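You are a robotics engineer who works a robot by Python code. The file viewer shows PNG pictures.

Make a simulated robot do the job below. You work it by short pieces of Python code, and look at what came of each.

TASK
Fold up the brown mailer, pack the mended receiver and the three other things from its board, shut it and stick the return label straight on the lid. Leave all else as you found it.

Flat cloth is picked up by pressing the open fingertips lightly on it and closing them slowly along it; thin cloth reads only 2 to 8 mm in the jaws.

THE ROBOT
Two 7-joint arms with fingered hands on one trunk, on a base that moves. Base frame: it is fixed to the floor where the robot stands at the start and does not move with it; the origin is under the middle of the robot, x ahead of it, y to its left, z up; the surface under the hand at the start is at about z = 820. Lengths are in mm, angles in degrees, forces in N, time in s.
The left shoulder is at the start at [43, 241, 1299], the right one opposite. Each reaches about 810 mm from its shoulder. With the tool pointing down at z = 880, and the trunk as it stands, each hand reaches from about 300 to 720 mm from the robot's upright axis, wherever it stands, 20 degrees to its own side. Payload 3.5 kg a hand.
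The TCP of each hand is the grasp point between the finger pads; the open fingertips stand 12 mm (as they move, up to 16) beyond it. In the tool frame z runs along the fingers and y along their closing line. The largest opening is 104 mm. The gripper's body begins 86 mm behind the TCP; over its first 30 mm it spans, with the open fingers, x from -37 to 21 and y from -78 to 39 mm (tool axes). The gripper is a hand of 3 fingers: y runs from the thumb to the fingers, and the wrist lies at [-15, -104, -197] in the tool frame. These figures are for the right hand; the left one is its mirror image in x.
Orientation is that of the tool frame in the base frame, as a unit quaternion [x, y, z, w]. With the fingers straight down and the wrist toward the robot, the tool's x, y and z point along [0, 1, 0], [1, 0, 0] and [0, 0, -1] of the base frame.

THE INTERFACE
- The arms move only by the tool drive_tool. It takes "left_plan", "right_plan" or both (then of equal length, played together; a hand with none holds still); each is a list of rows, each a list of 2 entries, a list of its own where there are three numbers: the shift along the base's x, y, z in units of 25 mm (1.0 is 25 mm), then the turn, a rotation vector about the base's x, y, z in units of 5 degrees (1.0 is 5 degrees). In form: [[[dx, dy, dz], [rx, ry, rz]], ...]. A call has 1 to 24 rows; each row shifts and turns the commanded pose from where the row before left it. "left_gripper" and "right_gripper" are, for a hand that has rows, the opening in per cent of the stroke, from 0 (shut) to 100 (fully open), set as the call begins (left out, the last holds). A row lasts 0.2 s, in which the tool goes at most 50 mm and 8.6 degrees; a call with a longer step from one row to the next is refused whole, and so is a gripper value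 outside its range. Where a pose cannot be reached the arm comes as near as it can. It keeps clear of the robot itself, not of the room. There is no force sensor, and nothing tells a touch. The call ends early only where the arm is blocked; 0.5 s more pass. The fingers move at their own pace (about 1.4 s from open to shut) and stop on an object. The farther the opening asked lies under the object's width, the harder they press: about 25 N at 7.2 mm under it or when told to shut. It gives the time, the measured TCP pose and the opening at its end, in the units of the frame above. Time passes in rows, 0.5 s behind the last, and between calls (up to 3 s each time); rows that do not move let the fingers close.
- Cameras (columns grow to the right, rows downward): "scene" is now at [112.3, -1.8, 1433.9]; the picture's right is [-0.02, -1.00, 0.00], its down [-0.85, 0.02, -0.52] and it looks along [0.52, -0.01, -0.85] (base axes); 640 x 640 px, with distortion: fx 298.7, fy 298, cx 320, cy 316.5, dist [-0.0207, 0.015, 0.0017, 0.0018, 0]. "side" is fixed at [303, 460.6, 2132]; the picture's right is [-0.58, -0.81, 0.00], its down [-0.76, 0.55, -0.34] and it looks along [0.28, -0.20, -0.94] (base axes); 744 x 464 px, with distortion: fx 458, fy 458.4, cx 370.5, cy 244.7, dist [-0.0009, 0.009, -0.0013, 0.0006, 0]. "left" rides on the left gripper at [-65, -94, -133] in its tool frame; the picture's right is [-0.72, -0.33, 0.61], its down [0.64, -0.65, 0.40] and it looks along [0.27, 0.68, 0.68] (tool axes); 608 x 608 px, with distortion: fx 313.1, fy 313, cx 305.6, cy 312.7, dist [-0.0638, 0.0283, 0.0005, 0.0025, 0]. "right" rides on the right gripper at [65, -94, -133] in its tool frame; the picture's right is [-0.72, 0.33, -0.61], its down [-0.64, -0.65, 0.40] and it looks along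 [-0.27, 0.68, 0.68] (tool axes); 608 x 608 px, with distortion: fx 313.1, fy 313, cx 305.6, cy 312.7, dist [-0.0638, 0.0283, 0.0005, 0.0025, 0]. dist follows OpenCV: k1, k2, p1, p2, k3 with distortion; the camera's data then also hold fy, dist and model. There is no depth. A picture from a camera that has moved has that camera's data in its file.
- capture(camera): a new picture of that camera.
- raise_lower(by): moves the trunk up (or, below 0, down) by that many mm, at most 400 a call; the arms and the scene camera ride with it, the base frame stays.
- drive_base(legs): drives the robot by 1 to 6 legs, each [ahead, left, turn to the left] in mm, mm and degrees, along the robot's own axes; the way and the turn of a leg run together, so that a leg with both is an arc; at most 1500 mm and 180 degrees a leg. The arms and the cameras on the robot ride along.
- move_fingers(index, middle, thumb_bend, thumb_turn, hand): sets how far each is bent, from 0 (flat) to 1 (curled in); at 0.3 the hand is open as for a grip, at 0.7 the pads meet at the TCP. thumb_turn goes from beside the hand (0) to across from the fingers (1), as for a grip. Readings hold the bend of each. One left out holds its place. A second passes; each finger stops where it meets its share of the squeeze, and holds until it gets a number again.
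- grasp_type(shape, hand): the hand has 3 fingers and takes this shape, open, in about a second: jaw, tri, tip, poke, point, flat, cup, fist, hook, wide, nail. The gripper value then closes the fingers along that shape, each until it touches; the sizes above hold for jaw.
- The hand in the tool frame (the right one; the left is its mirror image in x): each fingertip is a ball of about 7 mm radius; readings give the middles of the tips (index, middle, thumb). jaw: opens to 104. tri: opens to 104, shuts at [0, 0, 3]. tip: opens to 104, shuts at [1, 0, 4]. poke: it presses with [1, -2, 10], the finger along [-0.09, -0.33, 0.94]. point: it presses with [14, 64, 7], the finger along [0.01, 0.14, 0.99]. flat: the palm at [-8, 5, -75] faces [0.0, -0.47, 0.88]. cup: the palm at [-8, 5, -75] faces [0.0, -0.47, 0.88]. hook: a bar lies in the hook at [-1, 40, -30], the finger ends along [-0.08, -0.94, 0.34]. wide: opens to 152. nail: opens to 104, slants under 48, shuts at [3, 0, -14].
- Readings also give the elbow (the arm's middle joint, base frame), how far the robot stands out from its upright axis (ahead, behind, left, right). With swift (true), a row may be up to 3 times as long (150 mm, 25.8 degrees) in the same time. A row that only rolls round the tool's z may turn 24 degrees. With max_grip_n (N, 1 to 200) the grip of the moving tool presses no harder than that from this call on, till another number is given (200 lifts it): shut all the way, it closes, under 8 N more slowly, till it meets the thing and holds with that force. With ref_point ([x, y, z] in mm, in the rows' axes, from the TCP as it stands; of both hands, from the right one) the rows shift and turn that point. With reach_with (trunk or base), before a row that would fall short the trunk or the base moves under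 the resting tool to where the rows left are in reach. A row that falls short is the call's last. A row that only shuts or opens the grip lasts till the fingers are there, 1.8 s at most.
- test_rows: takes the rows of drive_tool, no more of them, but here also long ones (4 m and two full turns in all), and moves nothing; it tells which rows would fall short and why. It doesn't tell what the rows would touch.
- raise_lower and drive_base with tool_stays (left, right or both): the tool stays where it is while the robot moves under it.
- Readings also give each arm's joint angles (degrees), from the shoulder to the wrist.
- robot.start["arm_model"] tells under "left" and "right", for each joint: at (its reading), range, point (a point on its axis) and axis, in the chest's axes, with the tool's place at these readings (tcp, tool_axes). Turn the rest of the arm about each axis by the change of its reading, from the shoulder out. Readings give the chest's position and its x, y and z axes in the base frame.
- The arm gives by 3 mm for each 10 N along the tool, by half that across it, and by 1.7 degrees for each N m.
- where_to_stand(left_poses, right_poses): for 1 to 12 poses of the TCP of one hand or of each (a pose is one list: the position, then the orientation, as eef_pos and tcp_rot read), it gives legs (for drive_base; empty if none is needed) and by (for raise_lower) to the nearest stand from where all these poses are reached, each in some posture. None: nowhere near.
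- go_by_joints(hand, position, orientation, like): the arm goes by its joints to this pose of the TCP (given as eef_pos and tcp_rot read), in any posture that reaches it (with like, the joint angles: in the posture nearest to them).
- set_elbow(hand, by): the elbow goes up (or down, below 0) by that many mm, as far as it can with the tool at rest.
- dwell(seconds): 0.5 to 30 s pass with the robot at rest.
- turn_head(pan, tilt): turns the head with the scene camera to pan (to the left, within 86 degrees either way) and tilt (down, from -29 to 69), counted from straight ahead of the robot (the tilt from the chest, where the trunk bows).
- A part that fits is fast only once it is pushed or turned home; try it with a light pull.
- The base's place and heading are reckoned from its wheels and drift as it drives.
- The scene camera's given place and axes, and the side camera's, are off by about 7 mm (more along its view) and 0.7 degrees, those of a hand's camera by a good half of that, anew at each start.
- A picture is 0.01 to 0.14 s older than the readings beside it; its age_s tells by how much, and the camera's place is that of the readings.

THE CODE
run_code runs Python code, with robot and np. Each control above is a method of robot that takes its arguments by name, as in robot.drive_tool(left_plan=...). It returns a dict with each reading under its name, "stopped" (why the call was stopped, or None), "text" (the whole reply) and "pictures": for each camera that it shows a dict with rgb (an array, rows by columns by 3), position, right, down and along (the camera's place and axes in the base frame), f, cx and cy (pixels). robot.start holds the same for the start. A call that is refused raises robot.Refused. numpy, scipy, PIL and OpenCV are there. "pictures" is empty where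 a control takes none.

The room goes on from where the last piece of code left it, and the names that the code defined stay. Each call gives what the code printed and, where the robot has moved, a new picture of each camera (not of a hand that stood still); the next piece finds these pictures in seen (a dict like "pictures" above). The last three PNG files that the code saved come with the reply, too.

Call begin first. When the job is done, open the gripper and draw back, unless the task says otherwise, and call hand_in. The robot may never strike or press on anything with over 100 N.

Request:
begin()

```text
The code runs in /workdir/runs/start0.
time_s: 0.0
left_eef_pos: [379.2, 211.9, 1059.9]
left_tcp_rot: [0.707, 0.707, 0.0, 0.0]
left_grip_width: 103.8
left_shape: jaw
left_bend: [0.3, 0.3, 0.3, 0.97]
left_fingertips: [[-6.1, 58.0, 2.7], [11.2, 58.6, 4.2], [-0.6, -59.5, 2.1]]
left_joint angles: [22.3, 28.8, -17.7, 143.8, 21.9, -114.3, 36.8]
left_elbow: [155.7, 378.4, 1052.9]
right_eef_pos: [449.4, -143.8, 1116.5]
right_tcp_rot: [0.707, 0.707, 0.001, 0.001]
right_grip_width: 103.5
right_shape: jaw
right_bend: [0.3, 0.3, 0.3, 0.97]
right_fingertips: [[5.7, 58.1, 3.7], [-10.7, 59.0, 4.6], [0.4, -59.7, 1.5]]
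right_joint angles: [53.2, 27.0, -39.7, 126.4, 31.9, -115.0, 53.3]
right_elbow: [267.8, -360.9, 1137.6]
trunk travel left (down, up): [-395.0, 359.0]
robot x, y, heading: [3.1, -1.1, -0.1]
stands out: [526.0, 240.0, 447.0, 434.0]
chest position: [23.5, -0.0, 1300.8]
chest axes: [[0.9979, 0.0, -0.0643], [0.0, 1.0, 0.0], [0.0643, 0.0, 0.9979]]
head pan, tilt: [-1.4, 58.6]
at 0 s; pictures: scene, right, left, side
```

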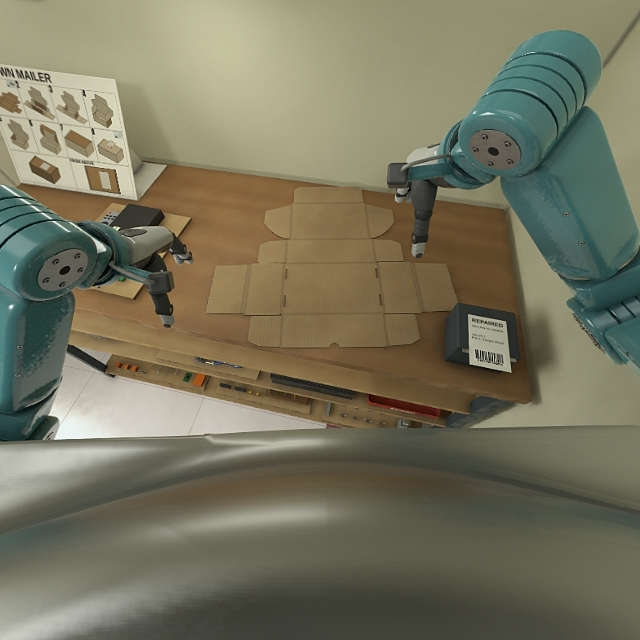

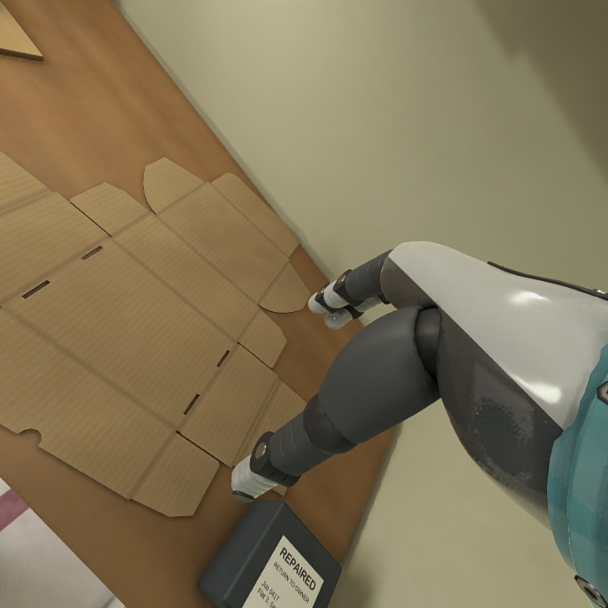

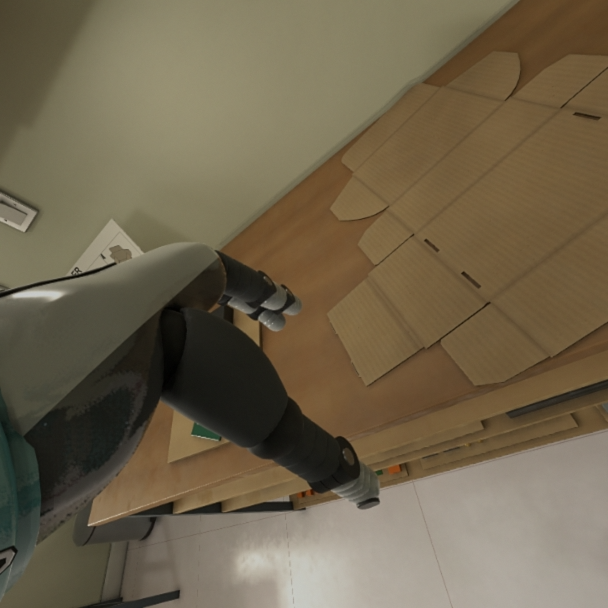

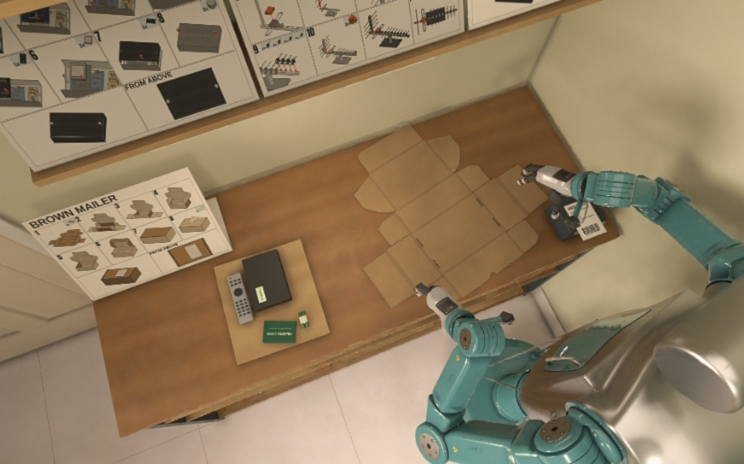

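```python
import numpy as np, cv2, json
from PIL import Image
st=robot.start
print(st.keys())
print({k:(list(v.keys())) for k,v in st['pictures'].items()})
for k,v in st['pictures'].items():
    print(k,{a:b for a,b in v.items() if a!='rgb'})
print(st['arm_model'])
def crop(p,box,s,name):
    im=Image.fromarray(p['rgb'] if isinstance(p,dict) else p).crop(box)
    im=im.resize((int(im.width*s),int(im.height*s)),Image.LANCZOS); im.save(name)
crop(st['pictures']['side'],(10,150,350,380),3.5,'a.png')
crop(st['pictures']['scene'],(0,50,200,310),4.5,'b.png')
crop(st['pictures']['scene'],(190,170,540,400),3.5,'c.png')
```

```text
dict_keys(['stopped', 'text', 'time_s', 'left_eef_pos', 'left_tcp_rot', 'left_grip_width', 'left_shape', 'left_bend', 'left_fingertips', 'left_joint angles', 'left_elbow', 'right_eef_pos', 'right_tcp_rot', 'right_grip_width', 'right_shape', 'right_bend', 'right_fingertips', 'right_joint angles', 'right_elbow', 'trunk travel left (down, up)', 'robot x, y, heading', 'stands out', 'chest position', 'chest axes', 'head pan, tilt', 'pictures', 'arm_model'])
{'scene': ['position', 'right', 'down', 'along', 'f', 'cx', 'cy', 'fy', 'dist', 'model', 'age_s', 'rgb'], 'right': ['position', 'right', 'down', 'along', 'f', 'cx', 'cy', 'fy', 'dist', 'model', 'age_s', 'rgb'], 'left': ['position', 'right', 'down', 'along', 'f', 'cx', 'cy', 'fy', 'dist', 'model', 'age_s', 'rgb'], 'side': ['position', 'right', 'down', 'along', 'f', 'cx', 'cy', 'fy', 'dist', 'model', 'age_s', 'rgb']}
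scene {'position': array([ 112.3,   -1.8, 1433.9]), 'right': array([-0.0249, -0.9997,  0.    ]), 'down': array([-0.8535,  0.0213, -0.5206]), 'along': array([ 0.5204, -0.013 , -0.8538]), 'f': 298.7, 'cx': 320.0, 'cy': 316.5, 'fy': 298.0, 'dist': array([-0.0207,  0.015 ,  0.0017,  0.0018,  0.    ]), 'model': 'radial', 'age_s': 0.034}
right {'position': array([ 355.4,  -78.9, 1249.5]), 'right': array([ 0.3275, -0.7184,  0.6136]), 'down': array([-0.6513, -0.6423, -0.4043]), 'along': array([ 0.6845, -0.2673, -0.6782]), 'f': 313.1, 'cx': 305.6, 'cy': 312.7, 'fy': 313.0, 'dist': array([-0.0638,  0.0283,  0.0005,  0.0025,  0.    ]), 'model': 'radial', 'age_s': 0.048}
left {'position': array([ 285.2,  146.9, 1192.5]), 'right': array([-0.3257, -0.7201, -0.6126]), 'down': array([-0.6535,  0.6397, -0.4045]), 'along': array([ 0.6832,  0.2686, -0.679 ]), 'f': 313.1, 'cx': 305.6, 'cy': 312.7, 'fy': 313.0, 'dist': array([-0.0638,  0.0283,  0.0005,  0.0025,  0.    ]), 'model': 'radial', 'age_s': 0.028}
side {'position': array([ 303. ,  460.6, 2132. ]), 'right': array([-0.5836, -0.812 ,  0.    ]), 'down': array([-0.7637,  0.5488, -0.34  ]), 'along': array([ 0.2761, -0.1984, -0.9404]), 'f': 458.0, 'cx': 370.5, 'cy': 244.7, 'fy': 458.4, 'dist': array([-0.0009,  0.009 , -0.0013,  0.0006,  0.    ]), 'model': 'radial', 'age_s': 0.046}
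{'left': {'at': [22.3, 28.78, -17.74, 143.81, 21.86, -114.34, 36.83], 'range': [[-66.0, 170.0], [-23.0, 147.0], [-147.0, 147.0], [2.0, 144.0], [-164.0, 164.0], [-115.0, 115.0], [-172.0, 172.0]], 'point': [[20.0, 173.5, 0.0], [20.0, 240.5, 0.0], [50.1, 284.1, -73.4], [147.2, 378.0, -238.1], [200.0, 331.3, -176.4], [253.9, 227.9, -27.3], [289.7, 228.0, -69.0]], 'axis': [[0.0, -1.0, 0.0], [0.9252, 0.0, 0.3795], [-0.3326, -0.4814, 0.8109], [-0.1079, -0.8348, -0.5398], [-0.2847, 0.5462, -0.7878], [-0.4547, -0.8004, -0.3906], [-0.6515, -0.0001, 0.7586]], 'slides': [False, False, False, False, False, False, False], 'tcp': [370.7, 212.9, -217.5], 'tool_axes': [[0.0, 1.0, 0.0001], [0.998, 0.0, 0.0638], [0.0638, 0.0001, -0.998]]}, 'right': {'at': [53.15, 26.97, -39.72, 126.4, 31.89, -114.97, 53.34], 'range': [[-66.0, 170.0], [-23.0, 147.0], [-147.0, 147.0], [2.0, 144.0], [-164.0, 164.0], [-115.0, 115.0], [-172.0, 172.0]], 'point': [[20.0, -173.5, 0.0], [20.0, -240.5, 0.0], [84.5, -281.6, -48.4], [255.0, -361.0, -148.5], [295.3, -296.9, -93.4], [320.8, -159.2, 33.9], [356.7, -159.2, -7.8]], 'axis': [[0.0, -1.0, 0.0], [-0.5997, 0.0, -0.8002], [0.7132, -0.4536, -0.5345], [0.1041, -0.6855, 0.7206], [0.1348, 0.7276, 0.6727], [0.6089, -0.5964, 0.5231], [0.6518, 0.0003, -0.7584]], 'slides': [False, False, False, False, False, False, False], 'tcp': [437.7, -144.0, -156.2], 'tool_axes': [[-0.0008, 1.0, -0.0003], [0.9979, 0.0008, 0.0642], [0.0642, -0.0002, -0.9979]]}}
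at 0 s; pictures: a.png, b.png, c.png
```

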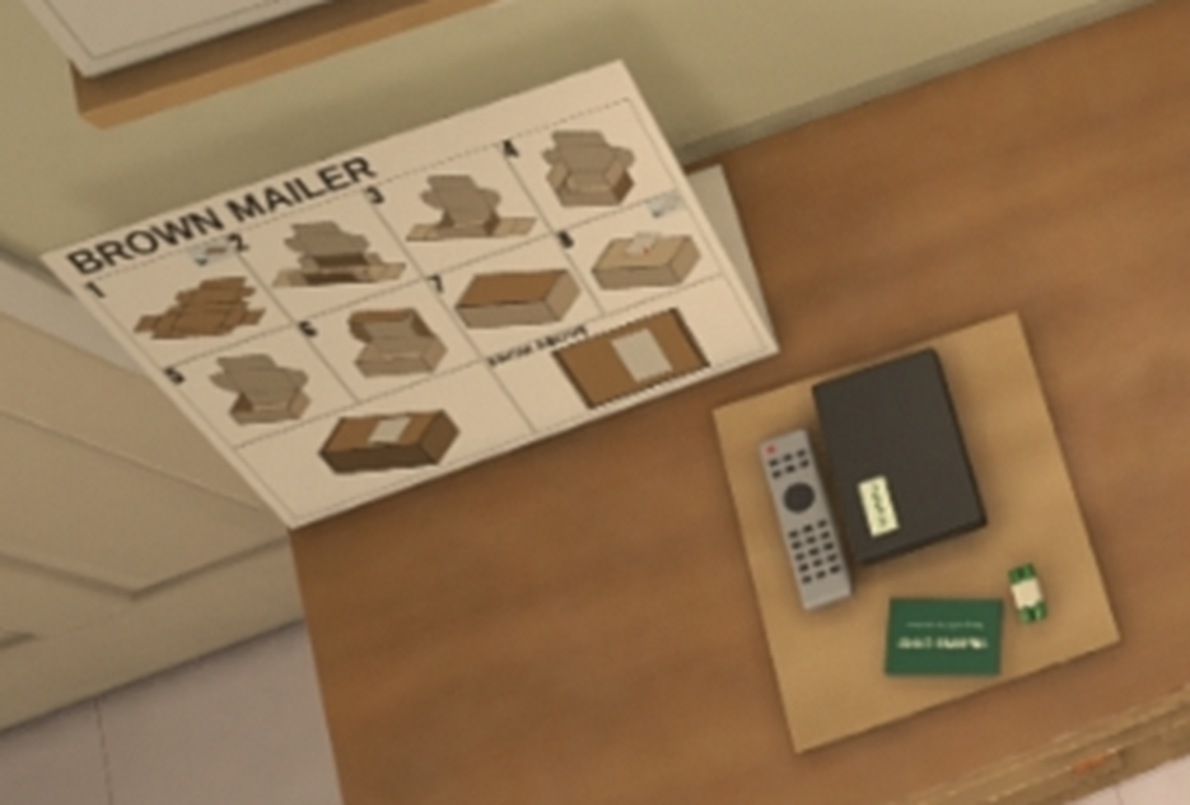

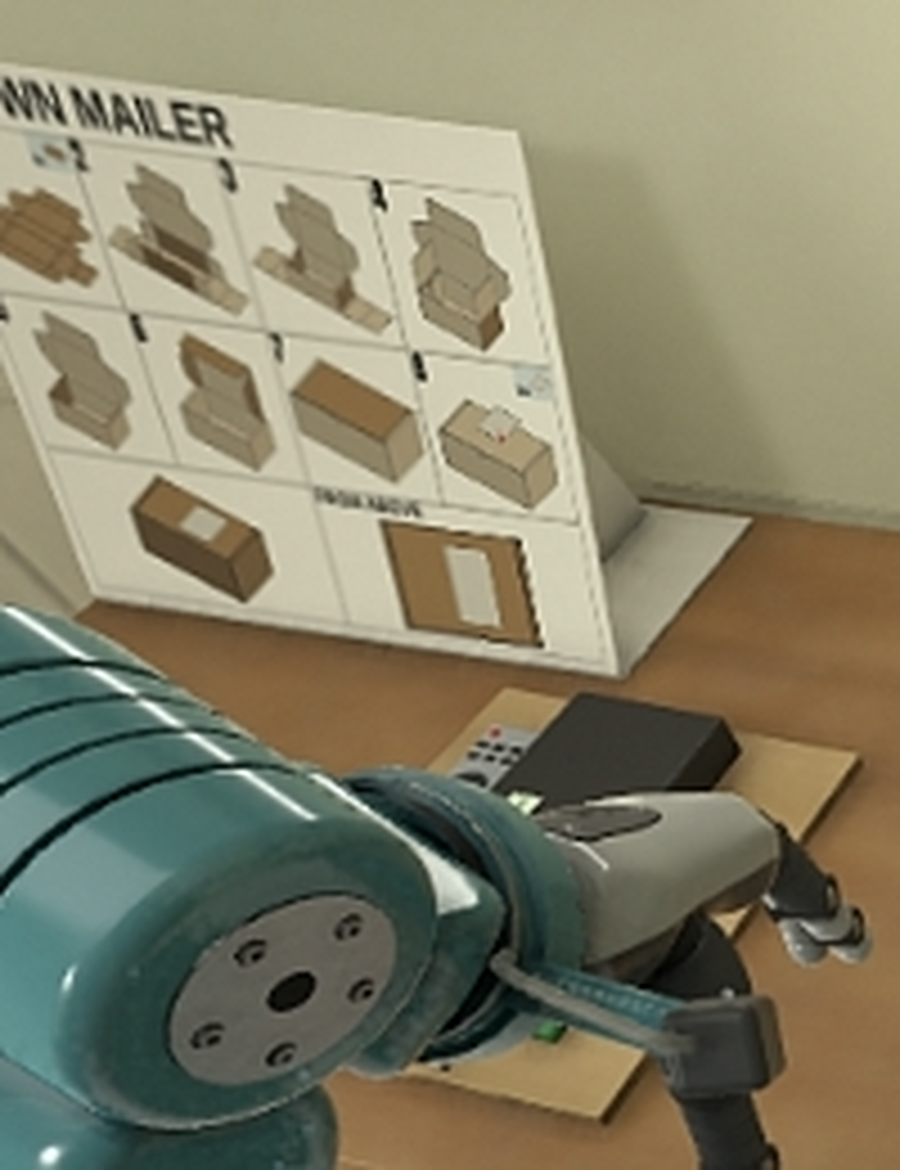

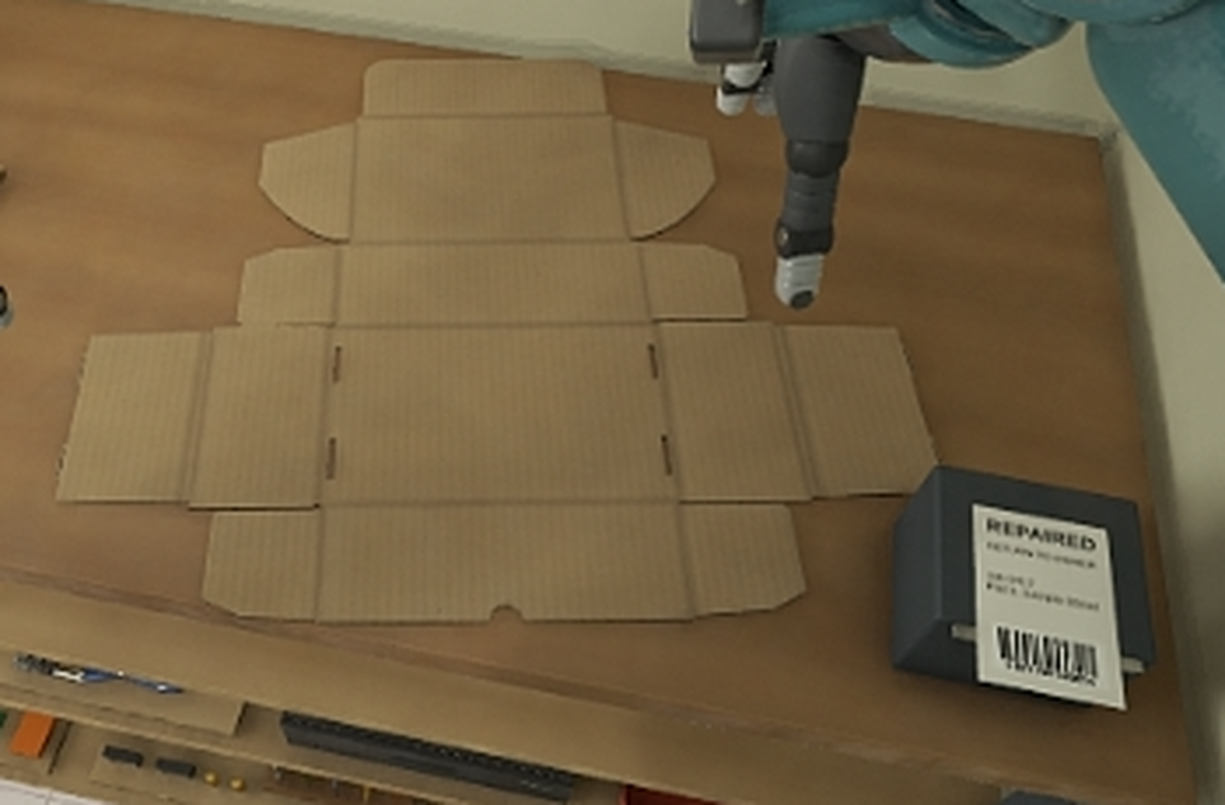

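```python
import time
from scipy.spatial.transform import Rotation as Rot
def K(p): return np.array([[p['f'],0,p['cx']],[0,p.get('fy',p['f']),p['cy']],[0,0,1.]])
def Rm(p):
    M=np.array([p['right'],p['down'],p['along']],float)
    u,s,vt=np.linalg.svd(M); return u@vt
def ray(p,uv):
    n=cv2.undistortPointsIter(np.array(uv,float).reshape(-1,1,2),K(p),np.array(p['dist'],float),None,None,(cv2.TERM_CRITERIA_COUNT|cv2.TERM_CRITERIA_EPS,50,1e-9)).reshape(-1,2)
    d=np.c_[n,np.ones(len(n))]@Rm(p)
    return d/np.linalg.norm(d,axis=1,keepdims=True)
def onz(p,uv,z):
    d=ray(p,uv); o=np.array(p['position'],float)
    t=(z-o[2])/d[:,2]
    return o+d*t[:,None]
def proj(p,X):
    X=np.array(X,float).reshape(-1,3)
    c=(X-np.array(p['position']))@Rm(p).T
    uv,_=cv2.projectPoints(c,np.zeros(3),np.zeros(3),K(p),np.array(p['dist'],float))
    return uv.reshape(-1,2)
def tri(obs):
    A=np.zeros((3,3));b=np.zeros(3)
    for p,uv in obs:
        d=ray(p,uv)[0];M=np.eye(3)-np.outer(d,d);A+=M;b+=M@np.array(p['position'])
    X=np.linalg.solve(A,b)
    return X,[float(np.linalg.norm(proj(p,X)[0]-np.array(uv))) for p,uv in obs]
def ortho(p,x0,x1,y0,y1,z,s=2.0,name=None,grid=50):
    # image up = +x, image left = +y
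    W=int((y1-y0)*s);H=int((x1-x0)*s)
    yy,xx=np.meshgrid(y1-(np.arange(W)+.5)/s,x1-(np.arange(H)+.5)/s)
    X=np.c_[xx.ravel(),yy.ravel(),np.full(xx.size,z)]
    c=(X-np.array(p['position']))@Rm(p).T
    zc=np.maximum(c[:,2],1e-3);a=c[:,0]/zc;b=c[:,1]/zc
    k1,k2,p1,p2,k3=p['dist'];r2=a*a+b*b;f=1+k1*r2+k2*r2*r2+k3*r2**3
    u=p['f']*(a*f+2*p1*a*b+p2*(r2+2*a*a))+p['cx'];v=p['fy']*(b*f+p1*(r2+2*b*b)+2*p2*a*b)+p['cy']
    u[c[:,2]<1]=-10
    im=cv2.remap(np.ascontiguousarray(p['rgb']),u.reshape(H,W).astype(np.float32),v.reshape(H,W).astype(np.float32),cv2.INTER_CUBIC)
    if grid:
        for x in np.arange(np.ceil(x0/grid)*grid,x1,grid):
            r=int((x1-x)*s);cv2.line(im,(0,r),(10,r),(0,255,255),1);cv2.putText(im,str(int(x)),(12,r+4),0,0.4,(0,255,255),1)
            for y in np.arange(np.ceil(y0/grid)*grid,y1,grid):
                cc=int((y1-y)*s);cv2.drawMarker(im,(cc,r),(0,255,255),cv2.MARKER_CROSS,5,1)
        for y in np.arange(np.ceil(y0/grid)*grid,y1,grid):
            cc=int((y1-y)*s);cv2.line(im,(cc,0),(cc,10),(0,255,255),1);cv2.putText(im,str(int(y)),(cc-12,22),0,0.4,(0,255,255),1)
    if name: Image.fromarray(im).save(name)
    return im
P0=st['pictures']
ortho(P0['scene'],300,900,-500,400,822,1.4,'a.png')
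ortho(P0['side'],300,900,-500,400,822,1.4,'b.png')
ortho(P0['right'],300,900,-500,400,822,1.4,'c.png')
```

```text
at 0 s; pictures: a.png, b.png, c.png
```

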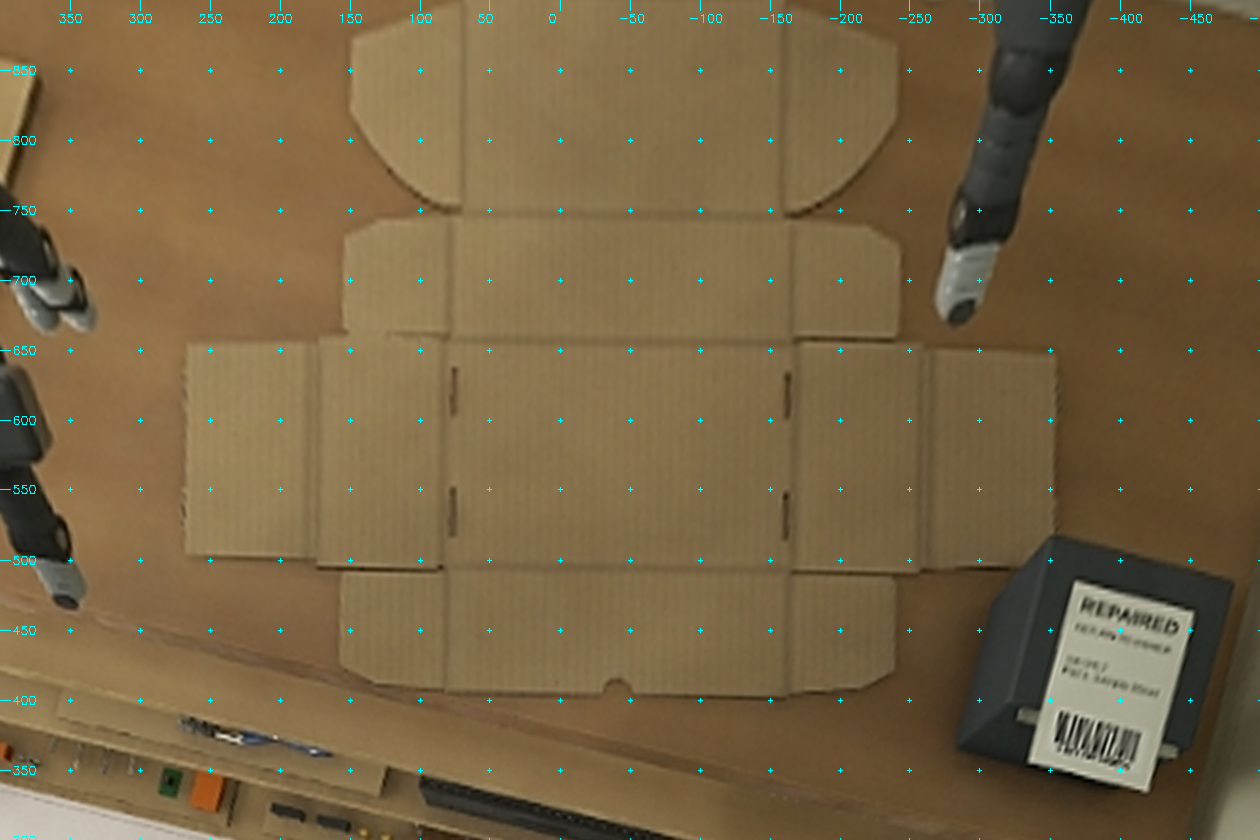

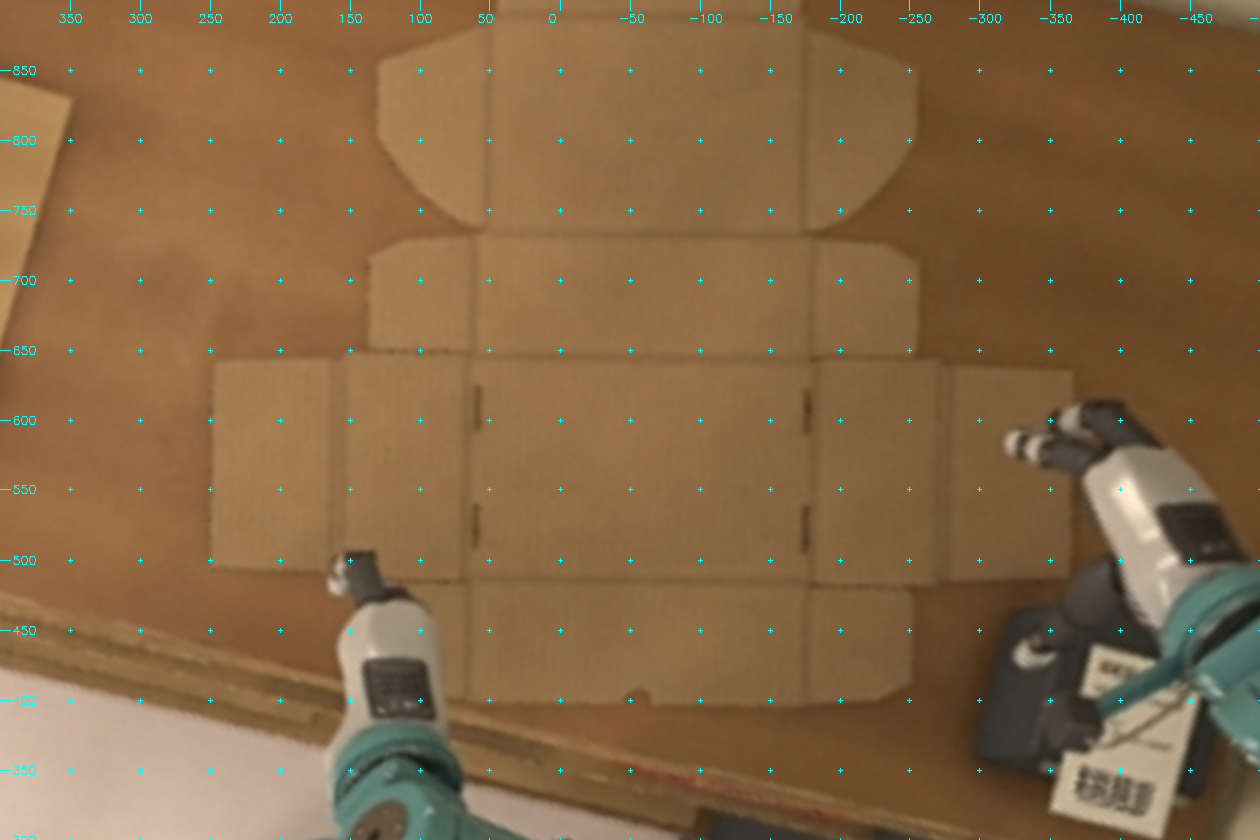

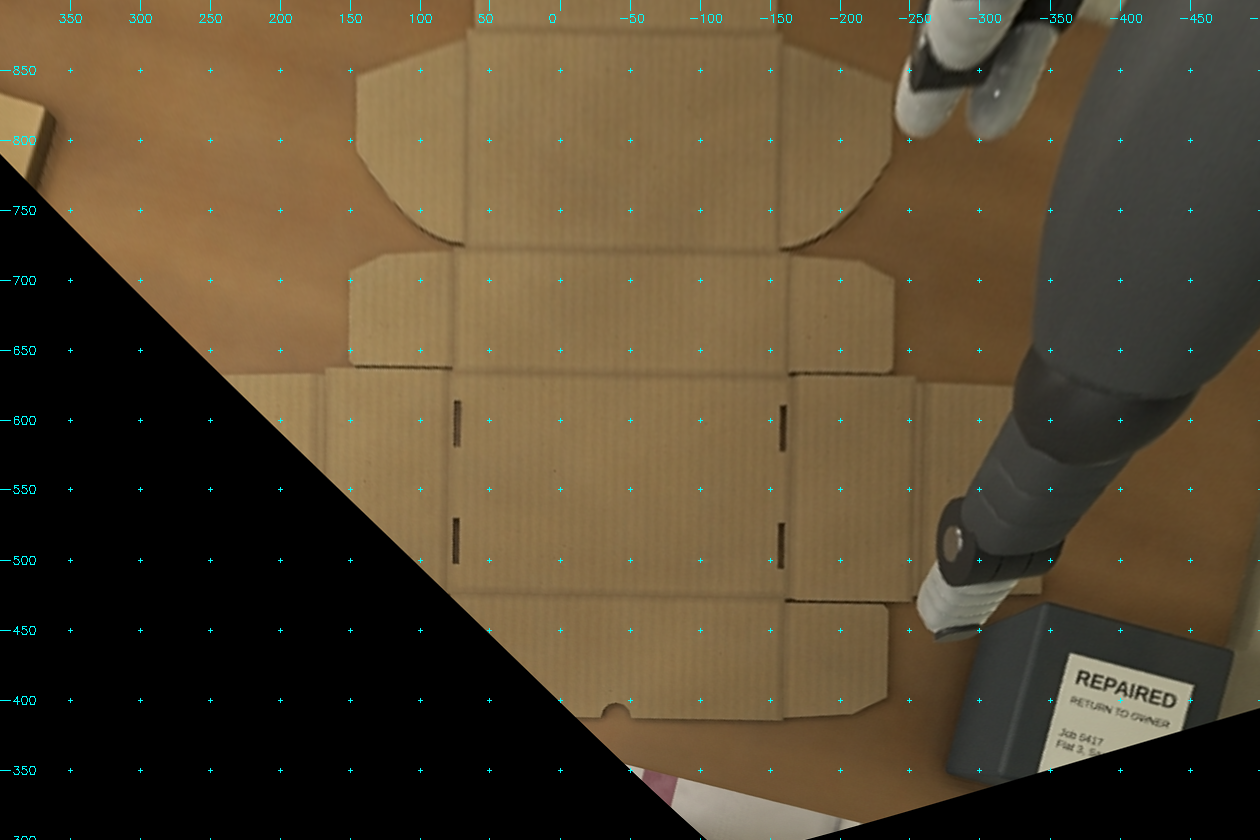

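```python
r=robot.turn_head(pan=-55,tilt=50); print(r['text']); print(r['pictures'].keys())
pa=robot.capture(camera='scene')['pictures']['scene']; Image.fromarray(pa['rgb']).resize((960,960),Image.LANCZOS).save('a.png')
r=robot.turn_head(pan=38,tilt=30)
pb=robot.capture(camera='scene')['pictures']['scene']; Image.fromarray(pb['rgb']).resize((1280,1280),Image.LANCZOS).save('b.png')
r=robot.turn_head(pan=0,tilt=10)
pc=robot.capture(camera='scene')['pictures']['scene']; Image.fromarray(pc['rgb']).resize((960,960),Image.LANCZOS).save('c.png')
r=robot.turn_head(pan=0,tilt=50)
```

```text
time_s: 1.6
left_eef_pos: [379.2, 211.9, 1059.9]
left_tcp_rot: [0.707, 0.707, 0.0, 0.0]
left_grip_width: 103.8
left_shape: jaw
left_bend: [0.3, 0.3, 0.3, 0.97]
left_fingertips: [[-6.1, 58.0, 2.7], [11.2, 58.6, 4.2], [-0.6, -59.5, 2.1]]
left_joint angles: [22.3, 28.8, -17.7, 143.8, 21.9, -114.3, 36.8]
left_elbow: [155.7, 378.4, 1052.9]
right_eef_pos: [449.4, -143.8, 1116.5]
right_tcp_rot: [0.707, 0.707, 0.001, 0.001]
right_grip_width: 103.5
right_shape: jaw
right_bend: [0.3, 0.3, 0.3, 0.97]
right_fingertips: [[5.7, 58.1, 3.7], [-10.7, 59.0, 4.6], [0.4, -59.7, 1.5]]
right_joint angles: [53.2, 27.0, -39.7, 126.4, 31.9, -115.0, 53.3]
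right_elbow: [267.8, -360.9, 1137.6]
trunk travel left (down, up): [-395.0, 359.0]
robot x, y, heading: [3.1, -1.1, -0.1]
stands out: [526.0, 240.0, 447.0, 434.0]
chest position: [23.5, -0.0, 1300.8]
chest axes: [[0.9979, 0.0, -0.0643], [0.0, 1.0, 0.0], [0.0643, 0.0, 0.9979]]
head pan, tilt: [-55.0, 49.9]
dict_keys([])
at 7 s; pictures: scene, side, a.png, b.png, c.png
```

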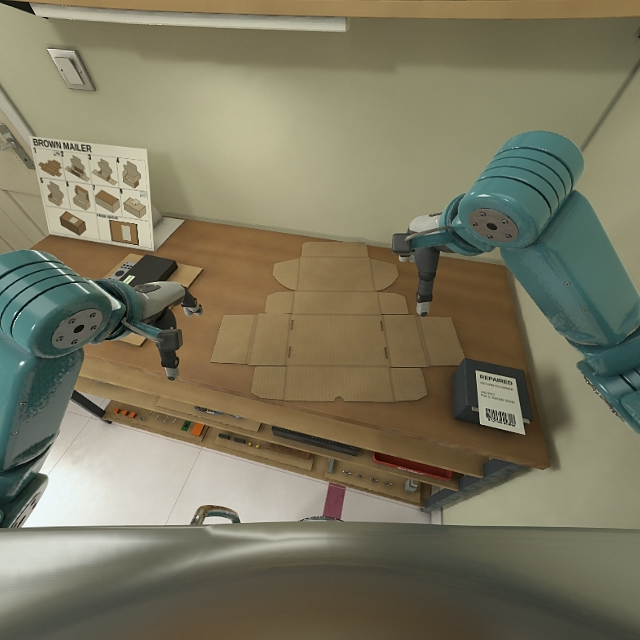

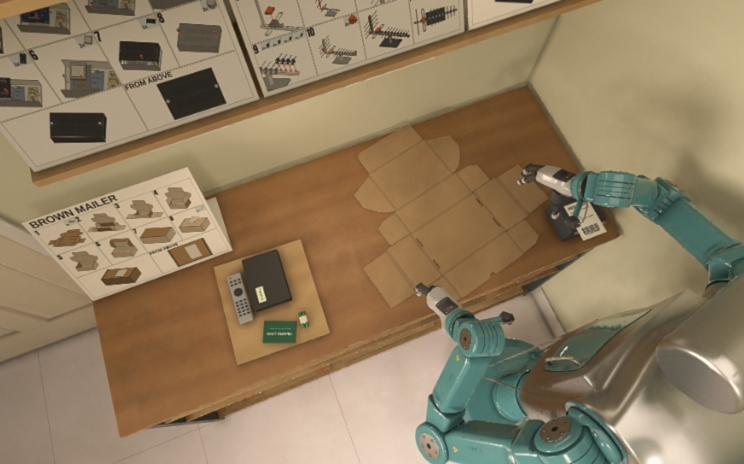

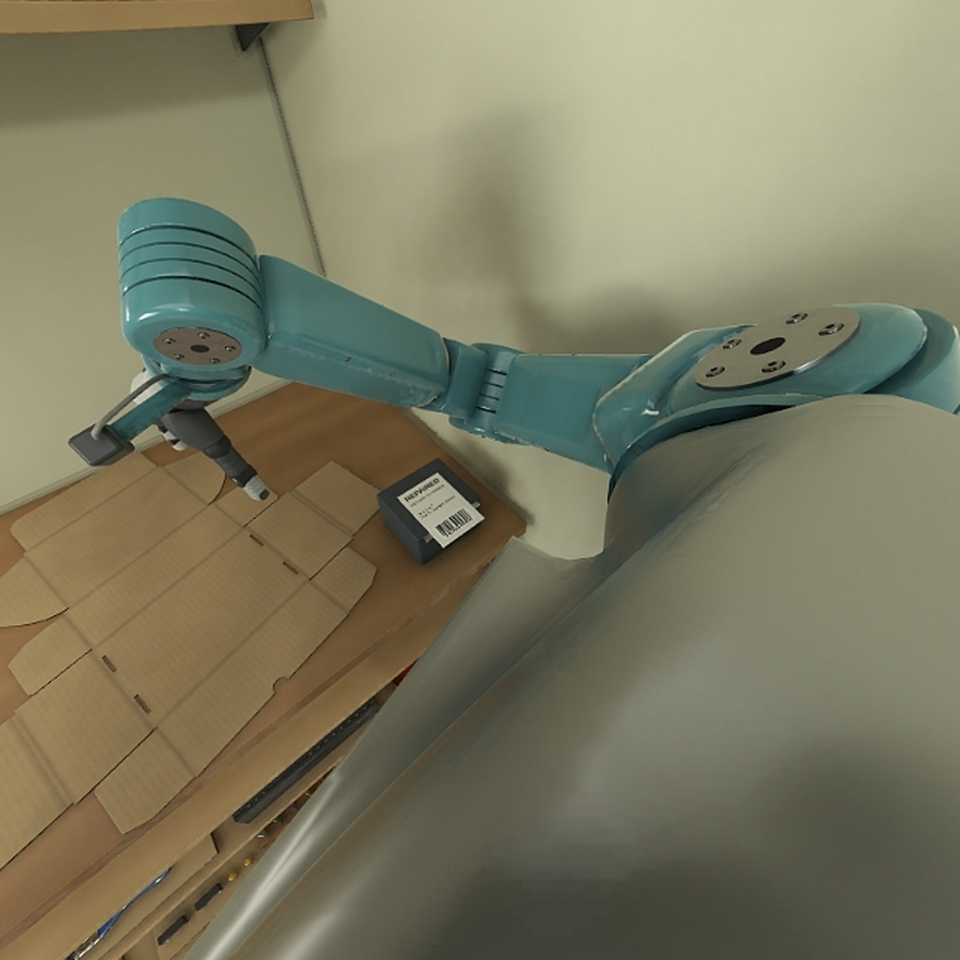

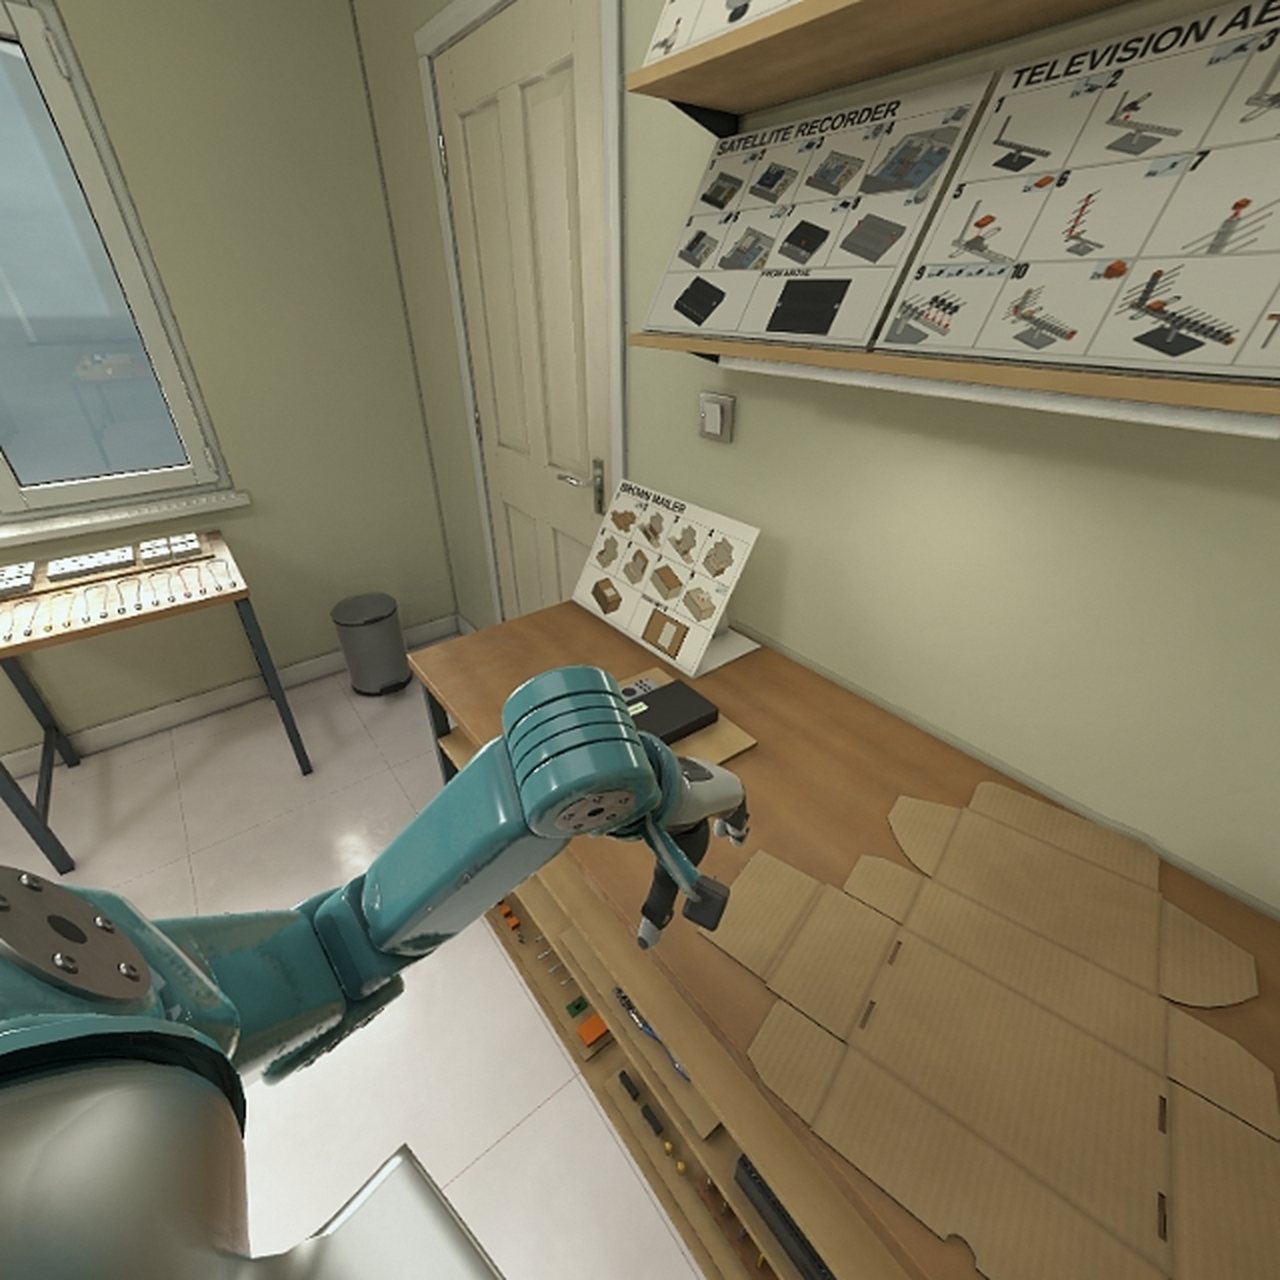

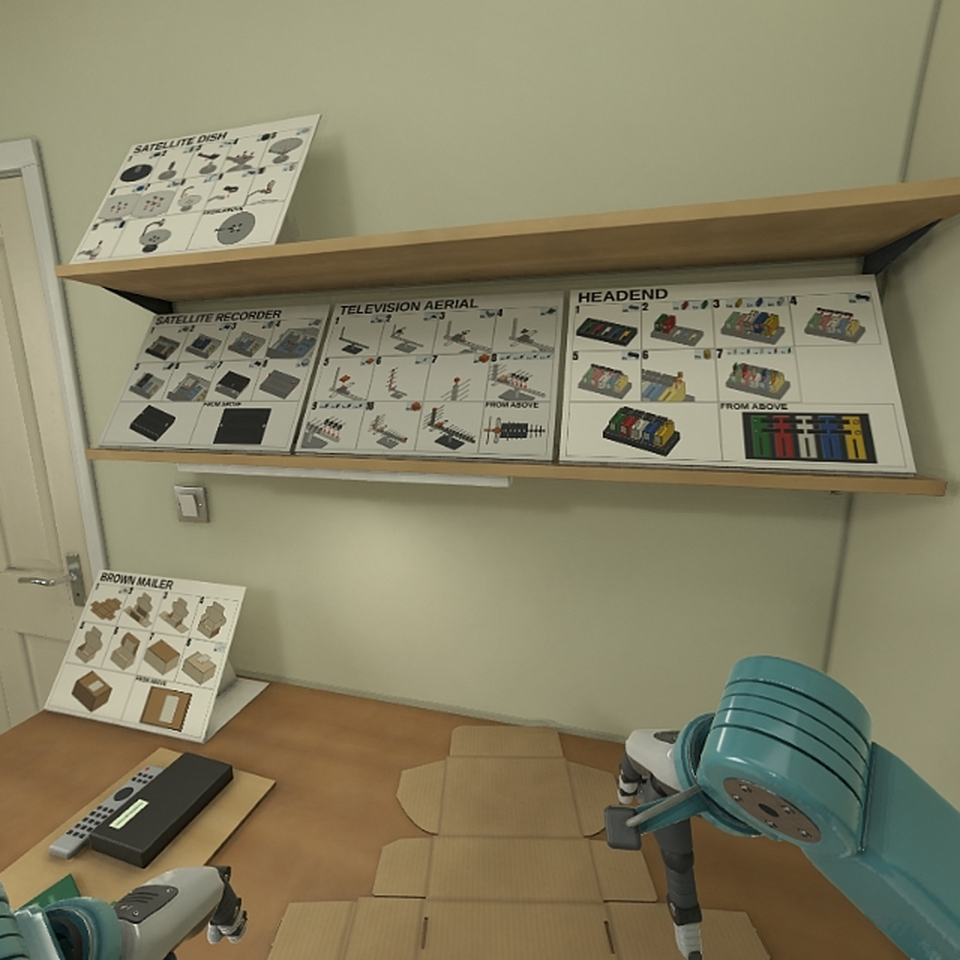

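```python
ps=seen['scene']; pside=seen['side']
print('scene table FR, BR', onz(ps,[(548,468),(508,266),(100,388),(440,441)],820))
print('side FR,BR,FL,BL', onz(pside,[(620,236),(528,86),(121,436),(94,301)],820))
print('floor wall', onz(ps,[(442,510),(443,523)],0))
print('pa', onz(pa,np.array([(526,524),(295,382)])/1.5,820))
# shelf
print(tri([(pc,np.array((87,452))/1.5),(pside,(32,176))]))
print(tri([(pb,np.array((630,338))/2),(pside,(32,176))]))
print('card',tri([(pb,np.array((695,676))/2),(pside,(232,250.5))]),tri([(pb,np.array((760,528))/2),(pside,(187.5,167))]),tri([(pb,np.array((572,598))/2),(pside,(93.5,301))]))
print('label',tri([(ps,(475.5,371)),(pside,(572,200))]), tri([(ps,(525,435)),(pside,(607,232))]))
ortho(pside,-100,1300,-700,1300,820,0.6,'a.png',100)
ortho(ps,-100,1300,-700,1300,820,0.6,'b.png',100)
```

```text
scene table FR, BR [[ 269.1292451  -437.1687445   820.        ]
 [ 863.45793782 -602.51861446  820.        ]
 [ 434.45316224  506.52759784  820.        ]
 [ 318.73648139 -242.94494629  820.        ]]
side FR,BR,FL,BL [[ 264.87513499 -452.76760647  820.        ]
 [ 844.27842804 -602.12148103  820.        ]
 [ 636.30441994 1034.66312396  820.        ]
 [1016.72959589  941.05379201  820.        ]]
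floor wall [[ 301.88681702 -498.80909916    0.        ]
 [ 257.90901253 -491.1358088     0.        ]]
pa [[ 264.66474235 -454.49170147  820.        ]
 [ 882.93601611 -483.99016053  820.        ]]
(array([ 955.952566  ,  720.97617539, 1416.63901735]), [3.1133194030409155, 3.924699114792906])
(array([ 954.68987552,  723.27426809, 1416.13659904]), [2.951479028349927, 5.405720970160817])
card (array([893.87207964, 535.43145486, 866.70359649]), [0.8264524395228393, 1.031513693902947]) (array([1031.83567051,  502.53625677, 1119.01752846]), [1.4647445177957006, 1.9893656973023848]) (array([985.37003013, 926.98673922, 870.16772243]), [1.2530204712272959, 2.066268051617245])
label (array([ 423.49878108, -322.36212645,  933.32757228]), [9.563227939090707, 6.525815193488115]) (array([ 297.80428397, -356.81425356,  921.61393413]), [2.357943933096441, 1.3669877780856692])
at 7 s; pictures: a.png, b.png
```

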